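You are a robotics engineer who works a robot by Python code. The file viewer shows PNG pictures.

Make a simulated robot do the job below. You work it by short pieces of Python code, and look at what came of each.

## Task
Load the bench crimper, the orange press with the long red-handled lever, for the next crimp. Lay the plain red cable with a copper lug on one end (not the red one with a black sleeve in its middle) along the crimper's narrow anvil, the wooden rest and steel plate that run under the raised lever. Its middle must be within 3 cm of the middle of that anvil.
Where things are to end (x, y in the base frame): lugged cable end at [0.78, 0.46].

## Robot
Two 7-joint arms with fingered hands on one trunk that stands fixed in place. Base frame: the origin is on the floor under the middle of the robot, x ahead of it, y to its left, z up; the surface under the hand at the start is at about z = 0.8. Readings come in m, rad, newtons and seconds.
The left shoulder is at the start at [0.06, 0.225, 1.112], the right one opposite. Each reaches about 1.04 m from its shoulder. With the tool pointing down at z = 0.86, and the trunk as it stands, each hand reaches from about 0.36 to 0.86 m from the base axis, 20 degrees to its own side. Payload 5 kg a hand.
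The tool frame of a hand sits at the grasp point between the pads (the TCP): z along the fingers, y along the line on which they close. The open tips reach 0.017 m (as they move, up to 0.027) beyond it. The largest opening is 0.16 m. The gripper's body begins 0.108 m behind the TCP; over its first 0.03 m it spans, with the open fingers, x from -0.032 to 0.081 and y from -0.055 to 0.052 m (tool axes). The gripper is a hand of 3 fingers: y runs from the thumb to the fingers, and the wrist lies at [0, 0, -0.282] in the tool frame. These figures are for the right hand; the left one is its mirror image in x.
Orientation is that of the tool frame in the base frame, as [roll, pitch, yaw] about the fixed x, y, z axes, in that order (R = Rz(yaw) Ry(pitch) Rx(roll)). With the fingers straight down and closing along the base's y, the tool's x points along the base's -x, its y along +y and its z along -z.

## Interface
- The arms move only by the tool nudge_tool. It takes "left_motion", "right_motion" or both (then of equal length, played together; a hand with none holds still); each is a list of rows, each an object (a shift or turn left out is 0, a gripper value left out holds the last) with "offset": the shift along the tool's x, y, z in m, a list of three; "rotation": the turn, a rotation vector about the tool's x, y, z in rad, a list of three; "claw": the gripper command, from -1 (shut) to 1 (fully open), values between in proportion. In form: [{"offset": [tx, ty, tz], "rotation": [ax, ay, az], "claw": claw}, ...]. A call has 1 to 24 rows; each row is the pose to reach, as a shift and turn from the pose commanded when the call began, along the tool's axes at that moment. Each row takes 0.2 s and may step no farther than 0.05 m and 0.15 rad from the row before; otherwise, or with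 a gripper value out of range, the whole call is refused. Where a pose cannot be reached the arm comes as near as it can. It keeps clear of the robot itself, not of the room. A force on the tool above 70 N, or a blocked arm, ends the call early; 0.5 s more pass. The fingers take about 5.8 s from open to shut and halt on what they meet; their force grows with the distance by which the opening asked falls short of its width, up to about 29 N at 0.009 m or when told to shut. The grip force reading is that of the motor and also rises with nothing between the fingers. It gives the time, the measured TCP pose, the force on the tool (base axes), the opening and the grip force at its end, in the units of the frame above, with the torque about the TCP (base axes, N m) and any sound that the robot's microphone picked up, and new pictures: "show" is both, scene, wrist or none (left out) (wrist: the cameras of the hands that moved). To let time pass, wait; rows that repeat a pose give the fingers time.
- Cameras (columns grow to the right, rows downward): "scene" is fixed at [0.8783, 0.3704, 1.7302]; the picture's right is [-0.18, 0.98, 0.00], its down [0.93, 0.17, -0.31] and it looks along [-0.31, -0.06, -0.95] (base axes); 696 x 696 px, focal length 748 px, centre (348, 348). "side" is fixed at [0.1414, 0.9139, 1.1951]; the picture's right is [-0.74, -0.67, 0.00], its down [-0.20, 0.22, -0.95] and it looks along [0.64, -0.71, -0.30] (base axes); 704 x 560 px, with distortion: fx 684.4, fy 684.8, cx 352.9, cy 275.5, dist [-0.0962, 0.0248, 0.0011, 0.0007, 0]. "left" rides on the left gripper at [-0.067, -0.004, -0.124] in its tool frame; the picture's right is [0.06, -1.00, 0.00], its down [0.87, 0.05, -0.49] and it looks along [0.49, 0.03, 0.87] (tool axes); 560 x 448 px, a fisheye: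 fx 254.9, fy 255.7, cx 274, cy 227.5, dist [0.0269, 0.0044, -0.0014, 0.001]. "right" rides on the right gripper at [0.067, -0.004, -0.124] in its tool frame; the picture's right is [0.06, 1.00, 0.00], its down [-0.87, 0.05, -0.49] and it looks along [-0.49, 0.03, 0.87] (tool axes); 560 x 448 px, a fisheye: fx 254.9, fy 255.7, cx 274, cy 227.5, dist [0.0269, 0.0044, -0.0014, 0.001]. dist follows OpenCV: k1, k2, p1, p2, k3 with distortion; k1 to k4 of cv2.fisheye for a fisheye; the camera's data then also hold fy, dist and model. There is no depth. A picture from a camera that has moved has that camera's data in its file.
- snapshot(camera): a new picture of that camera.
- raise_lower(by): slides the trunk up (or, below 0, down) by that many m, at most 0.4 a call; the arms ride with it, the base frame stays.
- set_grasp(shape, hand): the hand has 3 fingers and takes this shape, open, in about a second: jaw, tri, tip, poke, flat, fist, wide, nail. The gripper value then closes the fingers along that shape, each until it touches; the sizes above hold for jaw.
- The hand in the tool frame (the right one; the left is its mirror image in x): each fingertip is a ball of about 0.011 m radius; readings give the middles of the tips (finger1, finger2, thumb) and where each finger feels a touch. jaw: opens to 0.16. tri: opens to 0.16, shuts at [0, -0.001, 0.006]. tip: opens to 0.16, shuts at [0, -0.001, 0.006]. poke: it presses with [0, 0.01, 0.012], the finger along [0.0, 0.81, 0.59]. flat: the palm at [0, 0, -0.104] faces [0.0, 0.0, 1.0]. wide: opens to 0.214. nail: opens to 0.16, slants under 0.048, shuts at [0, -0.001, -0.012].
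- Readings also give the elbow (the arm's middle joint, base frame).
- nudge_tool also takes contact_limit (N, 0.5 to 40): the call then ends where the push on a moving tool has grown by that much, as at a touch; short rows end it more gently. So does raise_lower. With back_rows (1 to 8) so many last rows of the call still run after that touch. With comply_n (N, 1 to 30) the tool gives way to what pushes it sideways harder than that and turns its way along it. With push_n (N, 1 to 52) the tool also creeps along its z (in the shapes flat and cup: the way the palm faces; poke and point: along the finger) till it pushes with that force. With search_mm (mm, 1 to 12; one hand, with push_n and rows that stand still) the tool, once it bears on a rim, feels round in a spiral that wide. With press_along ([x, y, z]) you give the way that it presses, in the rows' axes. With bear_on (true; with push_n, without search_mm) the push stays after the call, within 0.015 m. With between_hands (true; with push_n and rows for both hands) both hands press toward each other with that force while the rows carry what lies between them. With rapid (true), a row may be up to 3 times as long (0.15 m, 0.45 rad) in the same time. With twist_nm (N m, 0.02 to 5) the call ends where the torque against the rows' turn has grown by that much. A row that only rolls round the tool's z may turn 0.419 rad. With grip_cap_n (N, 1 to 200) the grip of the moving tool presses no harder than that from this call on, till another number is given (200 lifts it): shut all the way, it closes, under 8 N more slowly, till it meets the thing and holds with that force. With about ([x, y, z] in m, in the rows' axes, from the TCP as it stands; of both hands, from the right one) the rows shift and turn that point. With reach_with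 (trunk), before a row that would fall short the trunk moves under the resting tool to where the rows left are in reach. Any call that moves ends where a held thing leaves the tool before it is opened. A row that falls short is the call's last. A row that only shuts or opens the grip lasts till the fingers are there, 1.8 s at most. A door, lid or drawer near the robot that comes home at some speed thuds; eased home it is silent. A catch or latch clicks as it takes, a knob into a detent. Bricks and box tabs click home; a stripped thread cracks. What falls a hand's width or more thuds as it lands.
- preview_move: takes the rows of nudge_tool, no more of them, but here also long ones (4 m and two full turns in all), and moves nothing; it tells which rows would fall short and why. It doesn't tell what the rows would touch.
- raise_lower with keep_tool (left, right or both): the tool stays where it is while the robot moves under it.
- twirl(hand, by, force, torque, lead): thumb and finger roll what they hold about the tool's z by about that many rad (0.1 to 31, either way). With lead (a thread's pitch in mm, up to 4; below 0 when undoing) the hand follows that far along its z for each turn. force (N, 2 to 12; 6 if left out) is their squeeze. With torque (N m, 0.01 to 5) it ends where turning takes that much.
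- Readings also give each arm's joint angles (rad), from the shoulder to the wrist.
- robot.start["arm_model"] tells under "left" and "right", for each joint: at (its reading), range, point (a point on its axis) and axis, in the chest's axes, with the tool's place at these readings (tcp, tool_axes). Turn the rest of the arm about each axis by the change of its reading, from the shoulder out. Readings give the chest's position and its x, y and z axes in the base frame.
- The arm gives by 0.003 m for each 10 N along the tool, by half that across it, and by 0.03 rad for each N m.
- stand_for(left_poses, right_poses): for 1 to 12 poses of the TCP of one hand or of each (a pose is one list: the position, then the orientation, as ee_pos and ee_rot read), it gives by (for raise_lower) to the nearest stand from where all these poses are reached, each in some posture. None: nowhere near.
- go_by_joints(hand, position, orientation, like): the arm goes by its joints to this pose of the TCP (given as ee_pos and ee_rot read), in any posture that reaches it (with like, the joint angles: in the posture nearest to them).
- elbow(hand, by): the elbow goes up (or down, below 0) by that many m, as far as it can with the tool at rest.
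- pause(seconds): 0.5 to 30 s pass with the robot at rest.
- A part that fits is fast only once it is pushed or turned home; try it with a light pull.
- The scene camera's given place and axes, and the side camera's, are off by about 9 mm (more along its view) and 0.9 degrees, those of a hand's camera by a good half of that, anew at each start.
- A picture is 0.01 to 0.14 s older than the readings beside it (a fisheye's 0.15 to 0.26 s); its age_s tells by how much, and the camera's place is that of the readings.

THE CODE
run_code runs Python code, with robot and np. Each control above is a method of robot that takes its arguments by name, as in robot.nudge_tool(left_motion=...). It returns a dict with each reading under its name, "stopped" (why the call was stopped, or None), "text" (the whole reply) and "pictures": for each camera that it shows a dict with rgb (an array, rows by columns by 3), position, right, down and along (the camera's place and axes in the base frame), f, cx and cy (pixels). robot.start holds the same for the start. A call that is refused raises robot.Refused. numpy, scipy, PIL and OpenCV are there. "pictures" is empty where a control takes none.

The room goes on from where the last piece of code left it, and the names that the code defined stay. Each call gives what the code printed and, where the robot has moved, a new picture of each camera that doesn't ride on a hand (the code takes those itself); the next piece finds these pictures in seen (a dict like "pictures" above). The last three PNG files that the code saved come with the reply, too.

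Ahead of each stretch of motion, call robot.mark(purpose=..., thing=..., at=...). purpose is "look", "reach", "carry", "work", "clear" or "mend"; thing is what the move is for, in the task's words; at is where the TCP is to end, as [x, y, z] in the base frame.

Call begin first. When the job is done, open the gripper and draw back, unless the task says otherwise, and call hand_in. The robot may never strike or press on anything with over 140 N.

Request:
begin()

```text
The code runs in /workdir/runs/start0.
time: 0.0
left_ee_pos: [0.4883, 0.5523, 1.0817]
left_ee_rot: [-3.141, 0.0, 3.141]
left_contact_force: [0.1, 0.0, 0.4]
left_torque: [0.01, -0.02, -0.01]
left_grip_width: 0.16
left_gripper_force: 0.1
left_shape: jaw
left_fingertips: [[-0.0145, 0.0912, 0.0053], [0.0158, 0.0909, 0.0054], [-0.0002, -0.0917, 0.0047]]
left_joint angles: [0.422, 0.225, -0.063, 1.55, -0.728, 1.442, 0.761]
left_elbow: [0.1776, 0.4056, 1.4501]
right_ee_pos: [0.5322, 0.0086, 1.0298]
right_ee_rot: [-3.141, 0.0, -3.141]
right_contact_force: [0.5, -0.1, -0.6]
right_torque: [0.02, -0.01, 0.01]
right_grip_width: 0.16
right_gripper_force: 0.0
right_shape: jaw
right_fingertips: [[0.0147, 0.0895, 0.0076], [-0.0147, 0.0896, 0.0071], [-0.0005, -0.093, 0.0049]]
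right_joint angles: [-0.522, 0.602, 0.035, 1.681, -0.714, 1.269, -1.164]
right_elbow: [0.2835, -0.2088, 1.445]
trunk travel left (down, up): [-0.5, 0.09]
chest position: [-0.0001, 0.0002, 1.1117]
chest axes: [[1.0, 0.0, -0.0001], [0.0, 1.0, -0.0001], [0.0001, 0.0001, 1.0]]
at 0 s; pictures: scene, side
```

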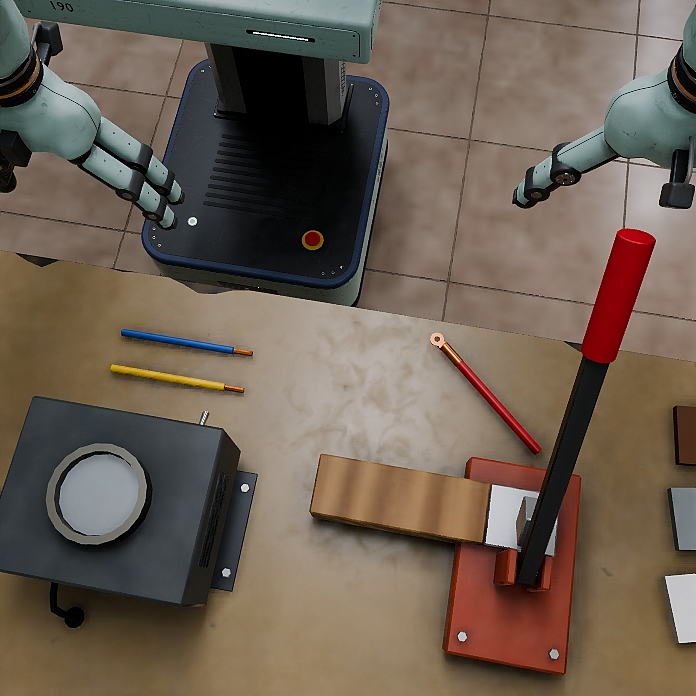

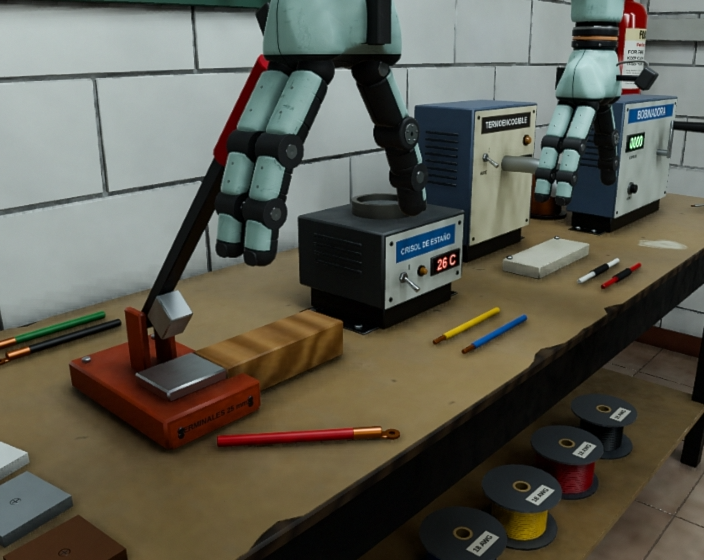

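```python
import numpy as np, cv2
from PIL import Image
print(robot.start.keys())
P=robot.start['pictures']
for k,v in P.items(): print(k,{a:b for a,b in v.items() if a!='rgb'})
def crop(img,box,s,name):
    x0,y0,x1,y1=box
    Image.fromarray(img[y0:y1,x0:x1]).resize(((x1-x0)*s,(y1-y0)*s),Image.BICUBIC).save(name)
crop(P['scene']['rgb'],(290,310,620,690),3,'a.png')
crop(P['side']['rgb'],(50,260,420,480),3,'b.png')
r=robot.snapshot(camera='left')
L0=r['pictures']['left']
print({a:b for a,b in L0.items() if a!='rgb'})
crop(L0['rgb'],(0,0,560,448),2,'c.png')
print(robot.start['arm_model'])
```

```text
dict_keys(['stopped', 'text', 'time', 'left_ee_pos', 'left_ee_rot', 'left_contact_force', 'left_torque', 'left_grip_width', 'left_gripper_force', 'left_shape', 'left_fingertips', 'left_joint angles', 'left_elbow', 'right_ee_pos', 'right_ee_rot', 'right_contact_force', 'right_torque', 'right_grip_width', 'right_gripper_force', 'right_shape', 'right_fingertips', 'right_joint angles', 'right_elbow', 'trunk travel left (down, up)', 'chest position', 'chest axes', 'pictures', 'arm_model'])
scene {'position': array([0.8783, 0.3704, 1.7302]), 'right': array([-0.1795,  0.9838,  0.    ]), 'down': array([ 0.9337,  0.1704, -0.3149]), 'along': array([-0.3098, -0.0565, -0.9491]), 'f': 748.4, 'cx': 348.0, 'cy': 348.0, 'age_s': 0.093}
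right {'position': array([0.4646, 0.0049, 1.1548]), 'right': array([-6.270e-02,  9.981e-01, -4.000e-04]), 'down': array([0.8692, 0.0549, 0.4914]), 'along': array([ 0.4904,  0.0305, -0.8709]), 'f': 254.9, 'cx': 274.0, 'cy': 227.5, 'fy': 255.7, 'dist': array([ 0.0269,  0.0044, -0.0014,  0.001 ]), 'model': 'fisheye', 'age_s': 0.222}
left {'position': array([0.5557, 0.5475, 1.2072]), 'right': array([-0.0621, -0.9981,  0.0016]), 'down': array([-0.869 ,  0.0549,  0.4919]), 'along': array([-0.491 ,  0.0291, -0.8707]), 'f': 254.9, 'cx': 274.0, 'cy': 227.5, 'fy': 255.7, 'dist': array([ 0.0269,  0.0044, -0.0014,  0.001 ]), 'model': 'fisheye', 'age_s': 0.193}
side {'position': array([0.1414, 0.9139, 1.1951]), 'right': array([-0.7426, -0.6697,  0.    ]), 'down': array([-0.2014,  0.2233, -0.9537]), 'along': array([ 0.6387, -0.7082, -0.3007]), 'f': 684.4, 'cx': 352.9, 'cy': 275.5, 'fy': 684.8, 'dist': array([-0.0962,  0.0248,  0.0011,  0.0007,  0.    ]), 'model': 'radial', 'age_s': 0.109}
{'position': array([0.5557, 0.5475, 1.2072]), 'right': array([-0.0621, -0.9981,  0.0016]), 'down': array([-0.869 ,  0.0549,  0.4919]), 'along': array([-0.491 ,  0.0291, -0.8707]), 'f': 254.9, 'cx': 274.0, 'cy': 227.5, 'fy': 255.7, 'dist': array([ 0.0269,  0.0044, -0.0014,  0.001 ]), 'model': 'fisheye', 'age_s': 0.193}
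{'left': {'at': [0.42289, 0.22567, -0.06336, 1.54898, -0.72815, 1.44094, 0.76114], 'range': [[-2.25147, 2.25147], [-1.46608, 2.05949], [-2.56563, 2.56563], [0.03491, 2.56563], [-2.86234, 2.86234], [-2.86234, 2.86234], [-3.00197, 3.00197]], 'point': [[0.0599, 0.1661, -0.1603], [0.0599, 0.2247, 0.0001], [0.0845, 0.2753, 0.1067], [0.1754, 0.4072, 0.341], [0.2804, 0.4642, 0.3364], [0.4883, 0.5511, 0.253], [0.4883, 0.5511, 0.183]], 'axis': [[-0.0001, 0.3428, 0.9394], [-0.4103, 0.8567, -0.3126], [-0.2041, -0.4204, -0.8841], [-0.4658, 0.836, -0.29], [-0.8653, -0.3617, 0.3471], [-0.6271, 0.5972, 0.5002], [-0.0002, -0.0002, 1.0]], 'slides': [False, False, False, False, False, False, False], 'tcp': [0.4884, 0.5512, -0.0287], 'tool_axes': [[-1.0, 0.0, -0.0002], [0.0, 1.0, 0.0002], [0.0002, 0.0002, -1.0]]}, 'right': {'at': [-0.52238, 0.60127, 0.03491, 1.68023, -0.71314, 1.26955, -1.16413], 'range': [[-2.25147, 2.25147], [-1.46608, 2.05949], [-2.56563, 2.56563], [0.03491, 2.56563], [-2.86234, 2.86234], [-2.86234, 2.86234], [-3.00197, 3.00197]], 'point': [[0.0599, -0.1664, -0.1604], [0.0599, -0.225, 0.0001], [0.119, -0.2271, 0.1051], [0.2839, -0.2084, 0.3353], [0.3781, -0.1379, 0.314], [0.5317, 0.0079, 0.2004], [0.5317, 0.0079, 0.1304]], 'axis': [[0.0001, 0.343, -0.9393], [-0.4989, 0.8141, 0.2973], [0.4902, -0.0177, 0.8714], [-0.5235, 0.7934, 0.3107], [0.6392, 0.6068, -0.4725], [-0.3423, 0.7954, -0.5001], [0.0001, 0.0001, -1.0]], 'slides': [False, False, False, False, False, False, False], 'tcp': [0.5317, 0.0079, -0.0813], 'tool_axes': [[-1.0, 0.0003, -0.0001], [0.0003, 1.0, 0.0001], [0.0001, 0.0001, -1.0]]}}
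at 0 s; pictures: a.png, b.png, c.png
```

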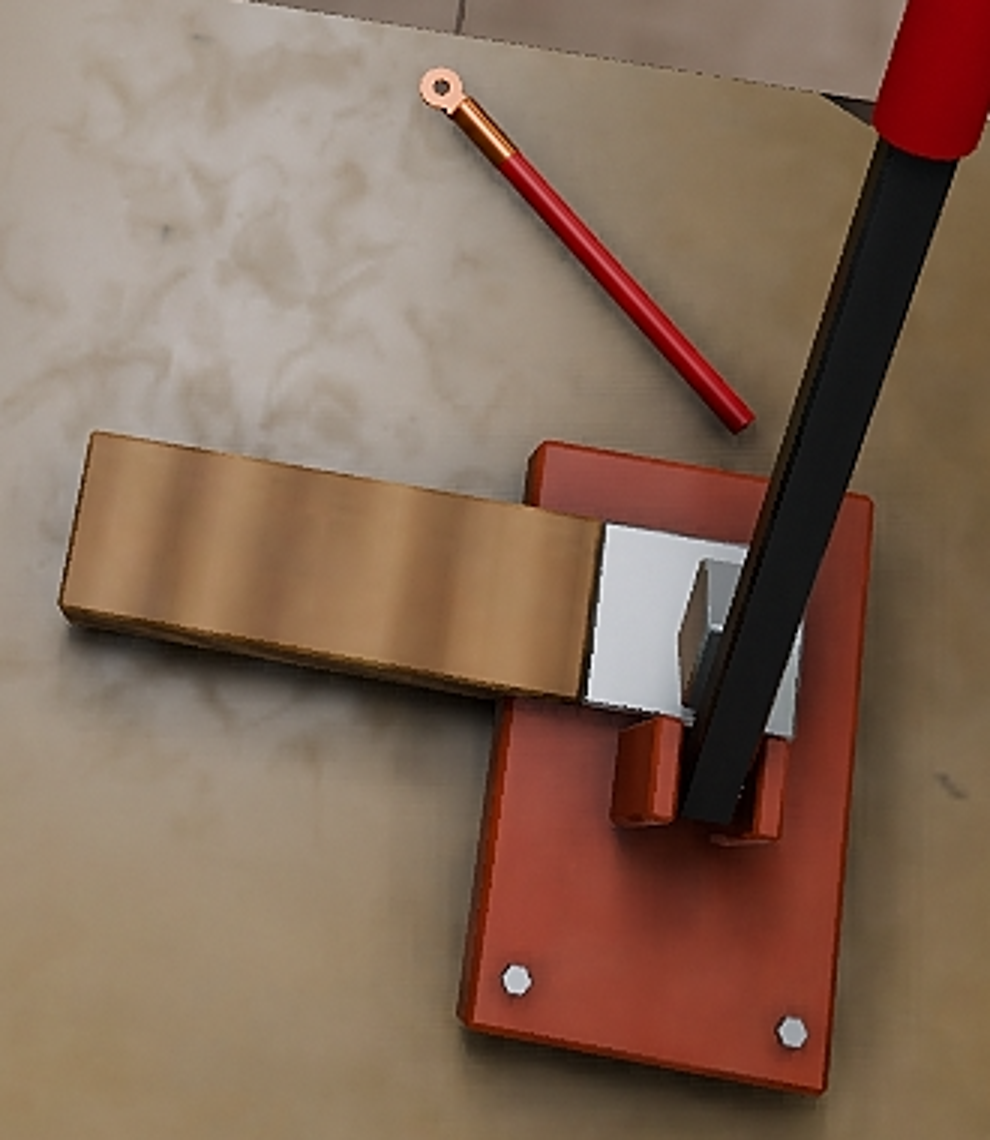

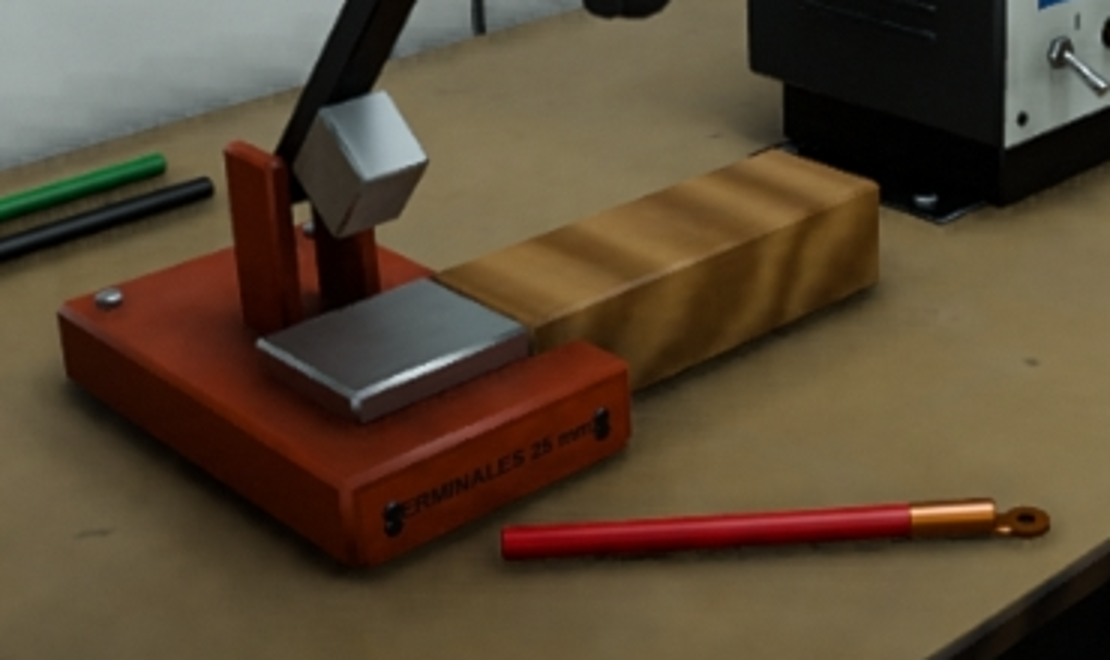

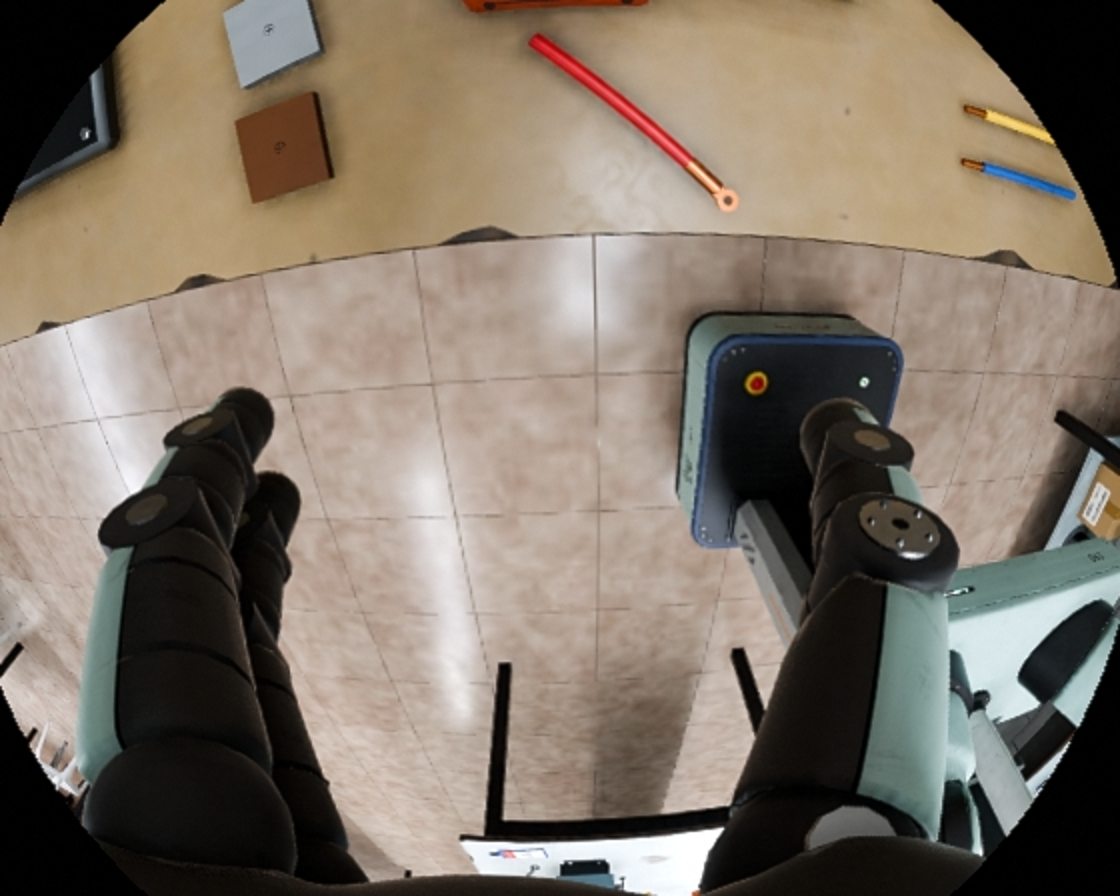

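```python
from scipy.spatial.transform import Rotation as Rot
from scipy.optimize import least_squares
def ray(c,u,v):
    K=np.array([[c['f'],0,c['cx']],[0,c.get('fy',c['f']),c['cy']],[0,0,1.]])
    p=np.array([[[u,v]]],float)
    m=c.get('model')
    if m=='fisheye': x,y=cv2.fisheye.undistortPoints(p,K,np.array(c['dist'],float))[0,0]
    elif m=='radial': x,y=cv2.undistortPoints(p,K,np.array(c['dist'],float))[0,0]
    else: x,y=(u-c['cx'])/c['f'],(v-c['cy'])/c['f']
    d=x*np.array(c['right'])+y*np.array(c['down'])+np.array(c['along'])
    return np.array(c['position']),d/np.linalg.norm(d)
def proj(c,X):
    X=np.atleast_2d(np.array(X,float))-c['position']
    q=np.stack([X@c['right'],X@c['down'],X@c['along']],1)
    K=np.array([[c['f'],0,c['cx']],[0,c.get('fy',c['f']),c['cy']],[0,0,1.]])
    m=c.get('model')
    if m=='fisheye':
        r=np.hypot(q[:,0],q[:,1]);th=np.arctan2(r,q[:,2]);k=c['dist']
        td=th*(1+k[0]*th**2+k[1]*th**4+k[2]*th**6+k[3]*th**8)
        return np.stack([K[0,0]*td*q[:,0]/r+K[0,2],K[1,1]*td*q[:,1]/r+K[1,2]],1)
    return cv2.projectPoints(q,np.zeros(3),np.zeros(3),K,np.array(c.get('dist',np.zeros(5)),float))[0][:,0]
def onz(c,u,v,z):
    o,d=ray(c,u,v);return o+d*(z-o[2])/d[2]
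def tri(obs):
    A=np.zeros((3,3));b=np.zeros(3);rs=[ray(*o) for o in obs]
    for o,d in rs:
        M=np.eye(3)-np.outer(d,d);A+=M;b+=M@o
    X=np.linalg.solve(A,b)
    return X,[round(float(np.linalg.norm(np.cross(X-o,d))),4) for o,d in rs]
np.set_printoptions(precision=4,suppress=True)
S=P['scene'];D=P['side'];R0=P['right']
def a(x,y):return (290+(x+.5)/3-.5,310+(y+.5)/3-.5)
def b(x,y):return (50+(x+.5)/3-.5,260+(y+.5)/3-.5)
def c_(x,y):return ((x+.5)/2-.5,(y+.5)/2-.5)
pts={'ring':[(S,*a(441,88)),(D,*b(1024,519)),(L0,*c_(728,200))],
'joint':[(S,*a(507,158)),(D,*b(910,521)),(L0,*c_(691,164))],
'tail':[(S,*a(744,424)),(D,*b(504,543)),(L0,*c_(534,39))],
'wood_near_r':[(S,*a(93,433)),(D,*b(877,183))],
'wood_far_r':[(S,*a(60,604)),(D,*b(778,149))],
'plate_near_r':[(S,*a(607,524)),(D,*b(528,326))],
'plate_far_r':[(S,*a(586,698)),(D,*b(428,278))],
'plate_far_l':[(S,*a(793,737)),(D,*b(258,341))],
'bolt':[(S,*a(792,1031)),(D,*b(108,295))],
'base_near_l':[(S,*a(872,497)),(D,*b(345,487))],
'base_near_r':[(S,*a(545,442)),(D,*b(626,362))],
'yellowtip':[(S,243,390),(D,434,342),(L0,*c_(965,109))],
'bluetip':[(S,252,353),(D,463,351),(L0,*c_(962,161))],
}
for k,o in pts.items():
    print(k,*tri(o),onz(*o[0],0.805))
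crop(R0['rgb'],(0,0,560,448),2,'c.png')
crop(D['rgb'],(120,0,360,360),3,'b.png')
crop(S['rgb'],(470,200,696,620),3,'a.png')
```

```text
ring [0.5449 0.4176 0.8202] [0.0094, 0.0076, 0.0052] [0.5433 0.4272 0.805 ]
joint [0.5715 0.4482 0.8227] [0.0107, 0.0077, 0.0059] [0.5698 0.4597 0.805 ]
tail [0.6667 0.5553 0.8228] [0.0134, 0.01, 0.0058] [0.6669 0.572  0.805 ]
wood_near_r [0.7229 0.3042 0.8653] [0.0093, 0.0093] [0.7191 0.3068 0.805 ]
wood_far_r [0.7884 0.303  0.8648] [0.0107, 0.0107] [0.7899 0.307  0.805 ]
plate_near_r [0.7216 0.5014 0.8665] [0.012, 0.012] [0.7181 0.521  0.805 ]
plate_far_r [0.7872 0.5007 0.8666] [0.0126, 0.0126] [0.7884 0.521  0.805 ]
plate_far_l [0.7878 0.5771 0.8665] [0.0129, 0.0129] [0.7885 0.6039 0.805 ]
bolt [0.8891 0.5872 0.8581] [0.0139, 0.0139] [0.897  0.6137 0.805 ]
base_near_l [0.6911 0.6032 0.8532] [0.0121, 0.0121] [0.6876 0.6268 0.805 ]
base_near_r [0.6922 0.4773 0.8524] [0.0105, 0.0105] [0.6892 0.4917 0.805 ]
yellowtip [0.6528 0.1889 0.8198] [0.0096, 0.0073, 0.0032] [0.6561 0.1934 0.805 ]
bluetip [0.6042 0.1902 0.8208] [0.0084, 0.0075, 0.0028] [0.6054 0.1938 0.805 ]
at 0 s; pictures: c.png, b.png, a.png
```

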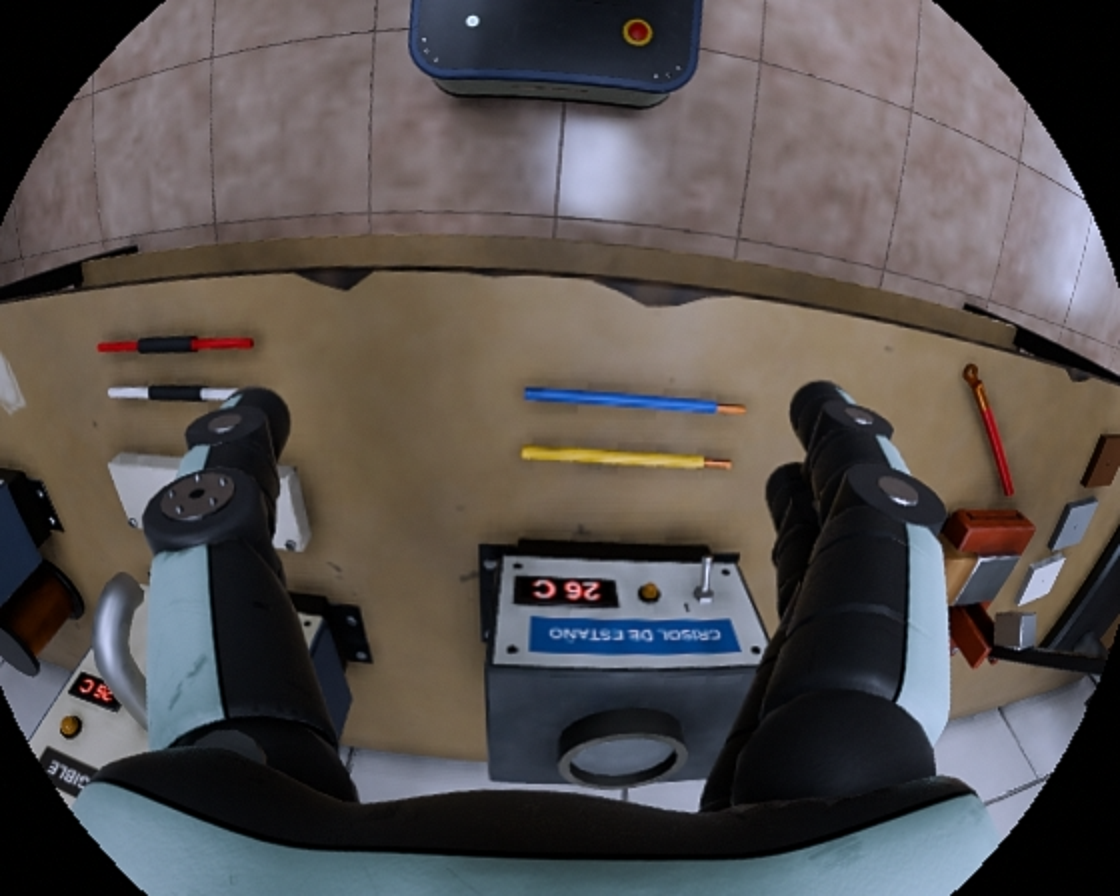

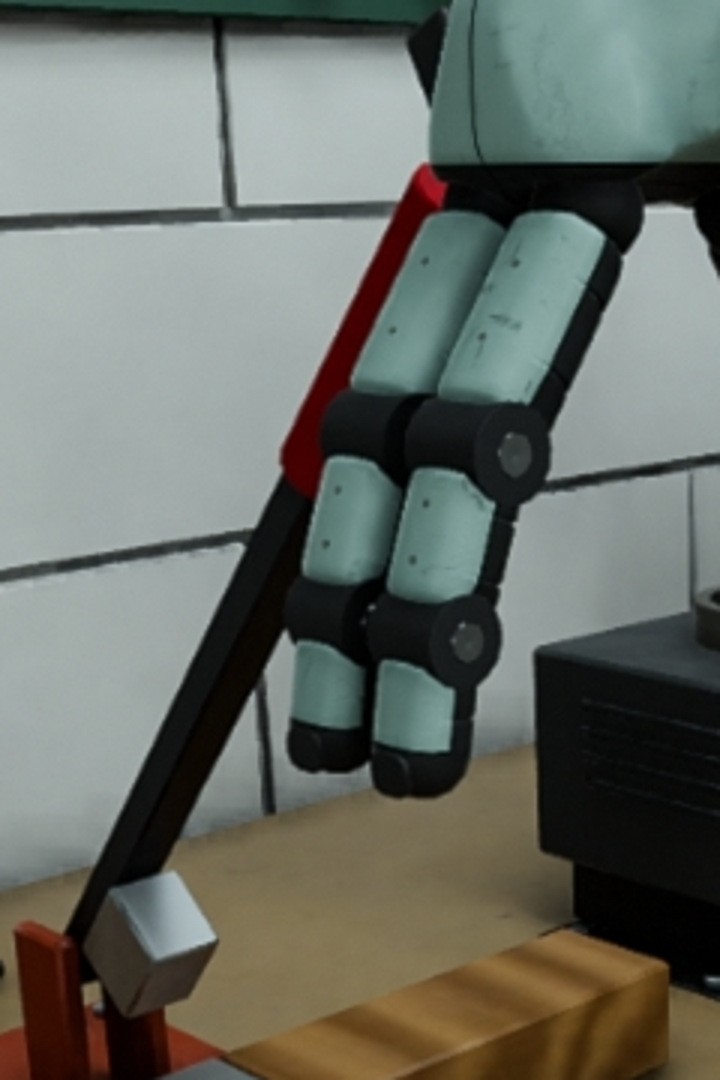

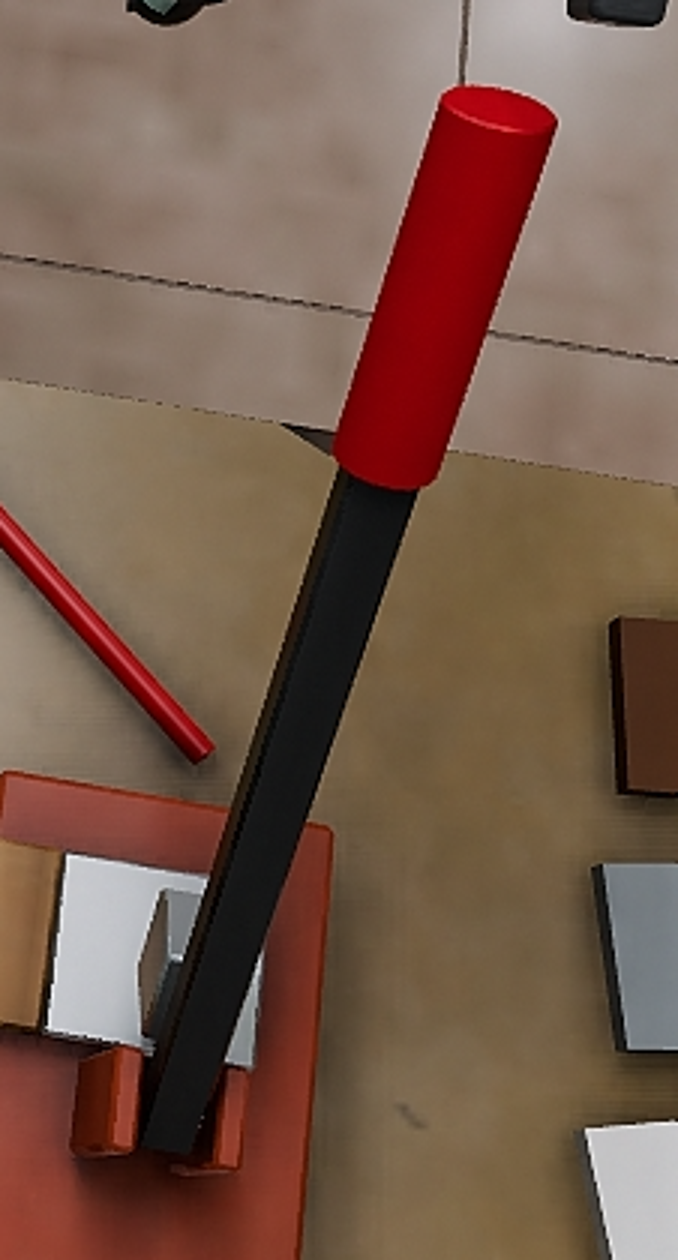

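```python
from PIL import ImageDraw
st=robot.start
def pose(r,h): return np.array(r[h+'_ee_pos']),Rot.from_euler('xyz',r[h+'_ee_rot']).as_matrix()
tips={}
for h in ('left','right'):
    p,R=pose(st,h); tips[h]=p+np.array(st[h+'_fingertips'])@R.T
    print(h,tips[h],proj(S,tips[h]),proj(D,tips[h]))
def avg(cam,n=6):
    ps=[robot.snapshot(camera=cam)['pictures'][cam] for i in range(n)]
    c=dict(ps[-1]);c['rgb']=np.mean([p['rgb'].astype(float) for p in ps],0).astype(np.uint8);return c
S=avg('scene');D=avg('side');L0=avg('left');R0=avg('right')
def tiles(items,name,half=20,s=8,cols=3,gam=0.6):
    W=2*half*s;rows=(len(items)+cols-1)//cols
    out=Image.new('RGB',(W*cols,W*rows))
    for i,(c,u,v) in enumerate(items):
        u0,v0=int(round(u))-half,int(round(v))-half
        im=Image.fromarray((255*(c['rgb']/255.)**gam).astype(np.uint8)).crop((u0,v0,u0+2*half,v0+2*half)).resize((W,W),Image.BICUBIC)
        d=ImageDraw.Draw(im);x,y=(u-u0+.5)*s,(v-v0+.5)*s
        d.line([x-6,y,x+6,y],fill=(0,255,0));d.line([x,y-6,x,y+6],fill=(0,255,0))
        d.text((3,3),f'{i}: {u:.1f},{v:.1f}',fill=(255,255,0));d.rectangle([0,0,W-1,W-1],outline=(255,255,255))
        out.paste(im,((i%cols)*W,(i//cols)*W))
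    out.save(name)
tiles([(D,229,245),(D,259,251),(D,412,202),(D,543,193),(D,564,197),(D,608,174),(S,522,198),(S,175,196),(S,166,219)],'a.png',half=22)
```

```text
left [[0.5029 0.6435 1.0763]
 [0.4726 0.6432 1.0762]
 [0.4884 0.4606 1.0771]] [[696.6071 246.2146]
 [697.362  218.5536]
 [509.4807 202.5468]] [[222.9764 245.8626]
 [252.3863 254.0571]
 [407.1016 206.2984]]
right [[ 0.5174  0.0981  1.0221]
 [ 0.5468  0.0982  1.0226]
 [ 0.5328 -0.0844  1.025 ]] [[157.7808 197.8269]
 [150.5786 221.8913]
 [-11.6092 181.8672]] [[561.043  203.1121]
 [540.2609 199.6334]
 [605.8347 182.2532]]
at 0 s; pictures: a.png
```

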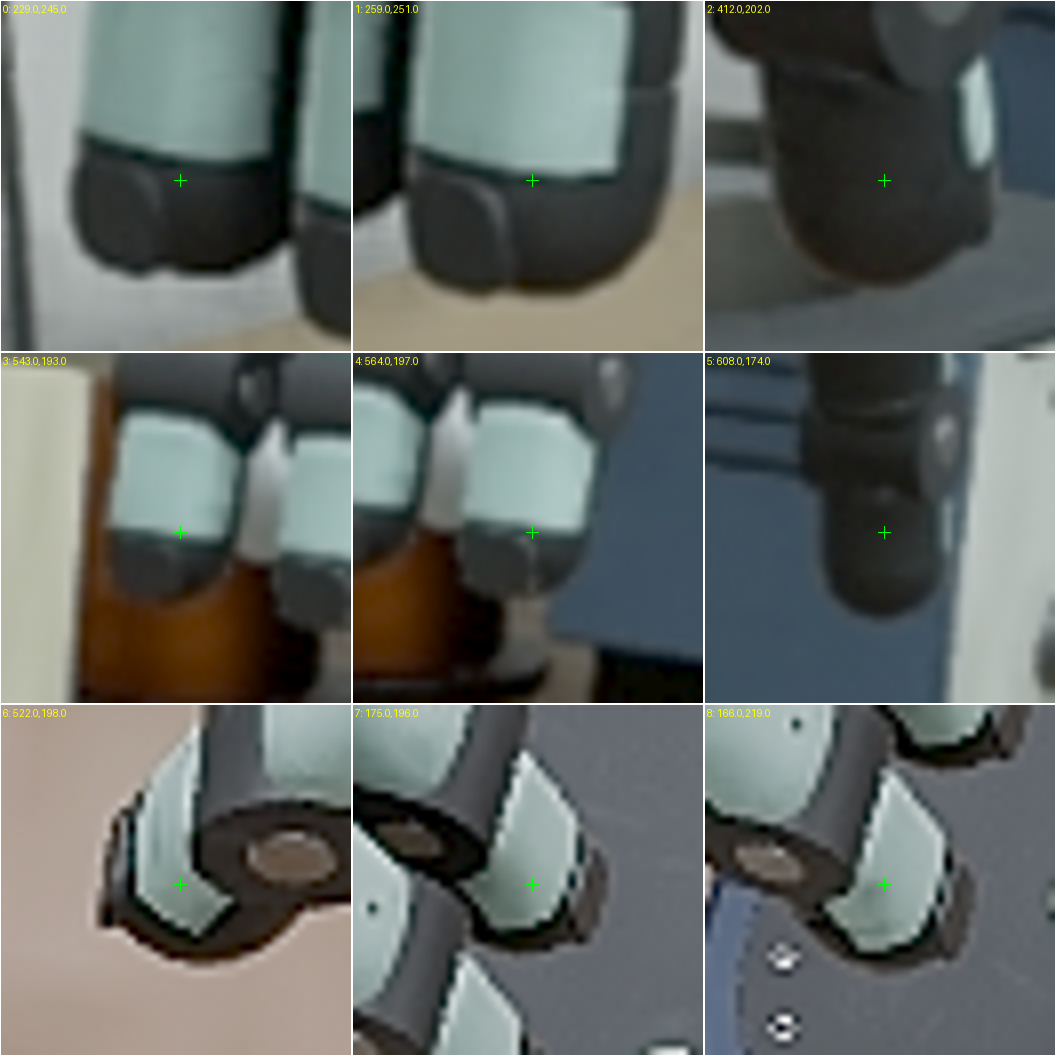

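```python
cams={'S':S,'D':D,'L':L0,'R':R0}
def e(x,y):return (120+(x+.5)/3-.5,(y+.5)/3-.5)
def g(x,y):return (470+(x+.5)/3-.5,200+(y+.5)/3-.5)
O={'ring':[('S',*a(441,88)),('D',*b(1024,519)),('L',*c_(728,200)),('R',*c_(971,373))],
'joint':[('S',*a(507,158)),('D',*b(910,521)),('L',*c_(691,164))],
'tail':[('S',*a(744,424)),('D',*b(504,543)),('L',*c_(534,39)),('R',*c_(1009,492))],
'wood_near_r':[('S',*a(93,433)),('D',*b(877,183))],
'wood_far_r':[('S',*a(60,604)),('D',*b(778,149))],
'plate_near_r':[('S',*a(607,524)),('D',*b(528,326))],
'plate_far_r':[('S',*a(586,698)),('D',*b(428,278))],
'plate_far_l':[('S',*a(793,737)),('D',*b(258,341))],
'bolt':[('S',*a(792,1031)),('D',*b(108,295))],
'base_near_l':[('S',*a(872,497)),('D',*b(345,487))],
'base_near_r':[('S',*a(545,442)),('D',*b(626,362))],
'yellowtip':[('S',243,390),('D',434,342),('L',*c_(965,109)),('R',*c_(731,465))],
'bluetip':[('S',252,353),('D',463,351),('L',*c_(962,161)),('R',*c_(745,409))],
'yellowtail':[('S',111,369),('D',499,309.5),('R',*c_(523,453))],
'bluetail':[('S',121.5,332.5),('D',525.5,317),('L',*c_(1075,195)),('R',*c_(525,393))],
'estop':[('S',312.5,239),('L',*c_(757,383)),('R',*c_(637,32))],
'lamp':[('S',192,221.5),('L',*c_(864,381)),('R',*c_(472,21))],
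}
F=[('D',tips['left'][0],230,242.5),('D',tips['left'][1],260.5,250),('D',tips['left'][2],411.5,202.5),
('D',tips['right'][1],542,194),('D',tips['right'][0],563,197.7),('D',tips['right'][2],608,177.5),
('S',tips['left'][2],525,197),('S',tips['right'][0],173.5,194.3),('S',tips['right'][1],166,219.5)]
def corr(c,x):
    c=dict(c);M=np.stack([c['right'],c['down'],c['along']],1)
    c['position']=c['position']+M@x[:3];M=M@Rot.from_rotvec(x[3:6]).as_matrix()
    c['right'],c['down'],c['along']=M.T;return c
def BA(O,F,cams):
    names=list(O);X0=np.array([tri([(cams[k],u,v) for k,u,v in O[n]])[0] for n in names])
    idx={'S':0,'D':1,'L':2,'R':3}
    sig=np.array([[.005,.005,.008,.01,.01,.01]]*2+[[.003,.003,.004,.006,.006,.006]]*2).ravel()
    def res(x):
        C={k:corr(c,x[6*idx[k[0]]:6*idx[k[0]]+6]) for k,c in cams.items()};X=x[24:].reshape(-1,3)
        r=[x[:24]/sig]
        for n,Xn in zip(names,X):
            for k,u,v in O[n]: r.append((proj(C[k],Xn)[0]-(u,v))/.7)
        for k,Xn,u,v in F: r.append((proj(C[k],Xn)[0]-(u,v))/1.2)
        return np.concatenate(r)
    s=least_squares(res,np.r_[np.zeros(24),X0.ravel()],loss='soft_l1',x_scale=0.01)
    return s,dict(zip(names,s.x[24:].reshape(-1,3))),{k:s.x[6*i:6*i+6] for k,i in idx.items()}
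s,X,E=BA(O,F,cams)
print(s.cost,np.abs(s.fun).max(),E);print(s.fun[-18:])
for k in X:print(k,X[k])
C={k:corr(c,E[k[0]]) for k,c in cams.items()}
for n,o in {'handle_top':[(C['S'],*g(499,110)),(C['D'],*e(445,175))],'handle_low':[(C['S'],*g(385,462)),(C['D'],*e(308,478))],
 'die_top_near_r':[(C['S'],*a(704,560)),(C['D'],*b(428,160))],'post_l':[(C['S'],*a(780,838)),(C['D'],*b(226,148))]}.items(): print(n,*tri(o))
print(proj(C['L'],tips['left'])*2,proj(C['R'],tips['right'])*2)
```

```text
18.064404591726497 2.2956260241280853 {'S': array([-0.0049,  0.0039,  0.0027,  0.0005, -0.0156,  0.0081]), 'D': array([ 0.0019,  0.0006, -0.0161, -0.0066, -0.0105,  0.006 ]), 'L': array([ 0.0008, -0.0038,  0.0013,  0.0003, -0.0016, -0.0062]), 'R': array([-0.0004, -0.0002, -0.0054, -0.0039,  0.0062, -0.0031])}
[ 1.55   -0.1985 -0.166  -0.0163 -0.9575  0.028   0.6983  0.5525  0.2364
  0.2267  0.2387 -0.475   0.9545 -0.4706 -0.5251  1.4656 -0.0506  0.5305]
ring [0.5505 0.4079 0.8015]
joint [0.578  0.4398 0.8043]
tail [0.6756 0.5508 0.8052]
wood_near_r [0.7338 0.2915 0.8524]
wood_far_r [0.8003 0.2911 0.8521]
plate_near_r [0.7334 0.4927 0.8523]
plate_far_r [0.7998 0.4927 0.8528]
plate_far_l [0.8005 0.5709 0.852 ]
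bolt [0.9029 0.5823 0.8436]
base_near_l [0.7026 0.5965 0.8369]
base_near_r [0.7034 0.4675 0.8374]
yellowtip [0.6618 0.1741 0.8032]
bluetip [0.6115 0.1745 0.8031]
yellowtail [ 0.663  -0.0017  0.8027]
bluetail [ 0.6119 -0.0021  0.8025]
estop [0.1704 0.1335 0.2513]
lamp [ 0.1703 -0.1392  0.2464]
handle_top [0.5847 0.5311 1.1997] [0.0017, 0.0017]
handle_low [0.6513 0.5343 1.1088] [0.0021, 0.0021]
die_top_near_r [0.7525 0.5178 0.924 ] [0.0001, 0.0001]
post_l [0.8404 0.5541 0.9172] [0.0004, 0.0004]
[[248.3425 423.1979]
 [277.3874 503.8136]
 [838.1498 435.9373]] [[823.0198 410.9369]
 [798.5759 488.065 ]
 [258.4345 423.5799]]
at 0 s; pictures: none, as the robot has not moved
```

```python
def ony(c,u,v,y):
    o,d=ray(c,u,v);return o+d*(y-o[1])/d[1]
for n,uv in {'top':g(499,110),'low':g(385,462),'barend':g(168,1150),'bar_l_top':g(349,478),'bar_r_top':g(416,490),'bar_l_end':g(143,1148),'bar_r_end':g(193,1153)}.items(): print(n,ony(C['S'],*uv,0.532))
for n,uv in {'topcorner':e(425,165),'lowcorner':e(281,462),'barend':e(68,935),'bar_under':e(165,865),'bar_under2':e(285,615)}.items(): print(n,ony(C['D'],*uv,0.538),ony(C['D'],*uv,0.523))
for n,uv in {'die1':b(337,237),'die2':b(362,183),'die3':b(320,110),'die4':b(293,166)}.items(): print(n,ony(C['D'],*uv,0.547))
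LA=np.array([0.82,0.532,0.905]);LB=np.array([0.588,0.532,1.198])
def draw(c,pts,name,s=2,box=None):
    im=Image.fromarray(c['rgb']);box=box or (0,0,*im.size);im=im.crop(box);im=im.resize((im.size[0]*s,im.size[1]*s),Image.BICUBIC);d=ImageDraw.Draw(im)
    for u,v in proj(c,pts):
        x,y=(u-box[0]+.5)*s,(v-box[1]+.5)*s;d.ellipse([x-2,y-2,x+2,y+2],fill=(0,255,0))
    im.save(name)
p0,Rs=pose(st,'left');pr,Rr=pose(st,'right')
ax=np.array([[0,0,-z] for z in (0,.108,.167,.2,.25,.282)])
pp=np.r_[np.linspace(LA,LB,12),p0+ax@Rs.T,pr+ax@Rr.T,[p0+Rs@[-.067,-.004,-.124]],[pr+Rr@[.067,-.004,-.124]]]
draw(C['D'],pp,'a.png');draw(C['S'],pp,'b.png')
```

```text
top [0.5796 0.532  1.193 ]
low [0.6509 0.532  1.1111]
barend [0.8384 0.532  0.9058]
bar_l_top [0.6435 0.532  1.0728]
bar_r_top [0.6697 0.532  1.1436]
bar_l_end [0.837  0.532  0.8609]
bar_r_end [0.8401 0.532  0.9463]
topcorner [0.5876 0.538  1.2023] [0.6054 0.523  1.2024]
lowcorner [0.6636 0.538  1.1132] [0.6843 0.523  1.1098]
barend [0.8282 0.538  0.9127] [0.8553 0.523  0.9016]
bar_under [0.7518 0.538  0.9593] [0.776 0.523 0.95 ]
bar_under2 [0.6668 0.538  1.0636] [0.6877 0.523  1.0584]
die1 [0.7742 0.547  0.8956]
die2 [0.7525 0.547  0.9234]
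die3 [0.7769 0.547  0.9461]
die4 [0.8013 0.547  0.9175]
at 0 s; pictures: a.png, b.png
```

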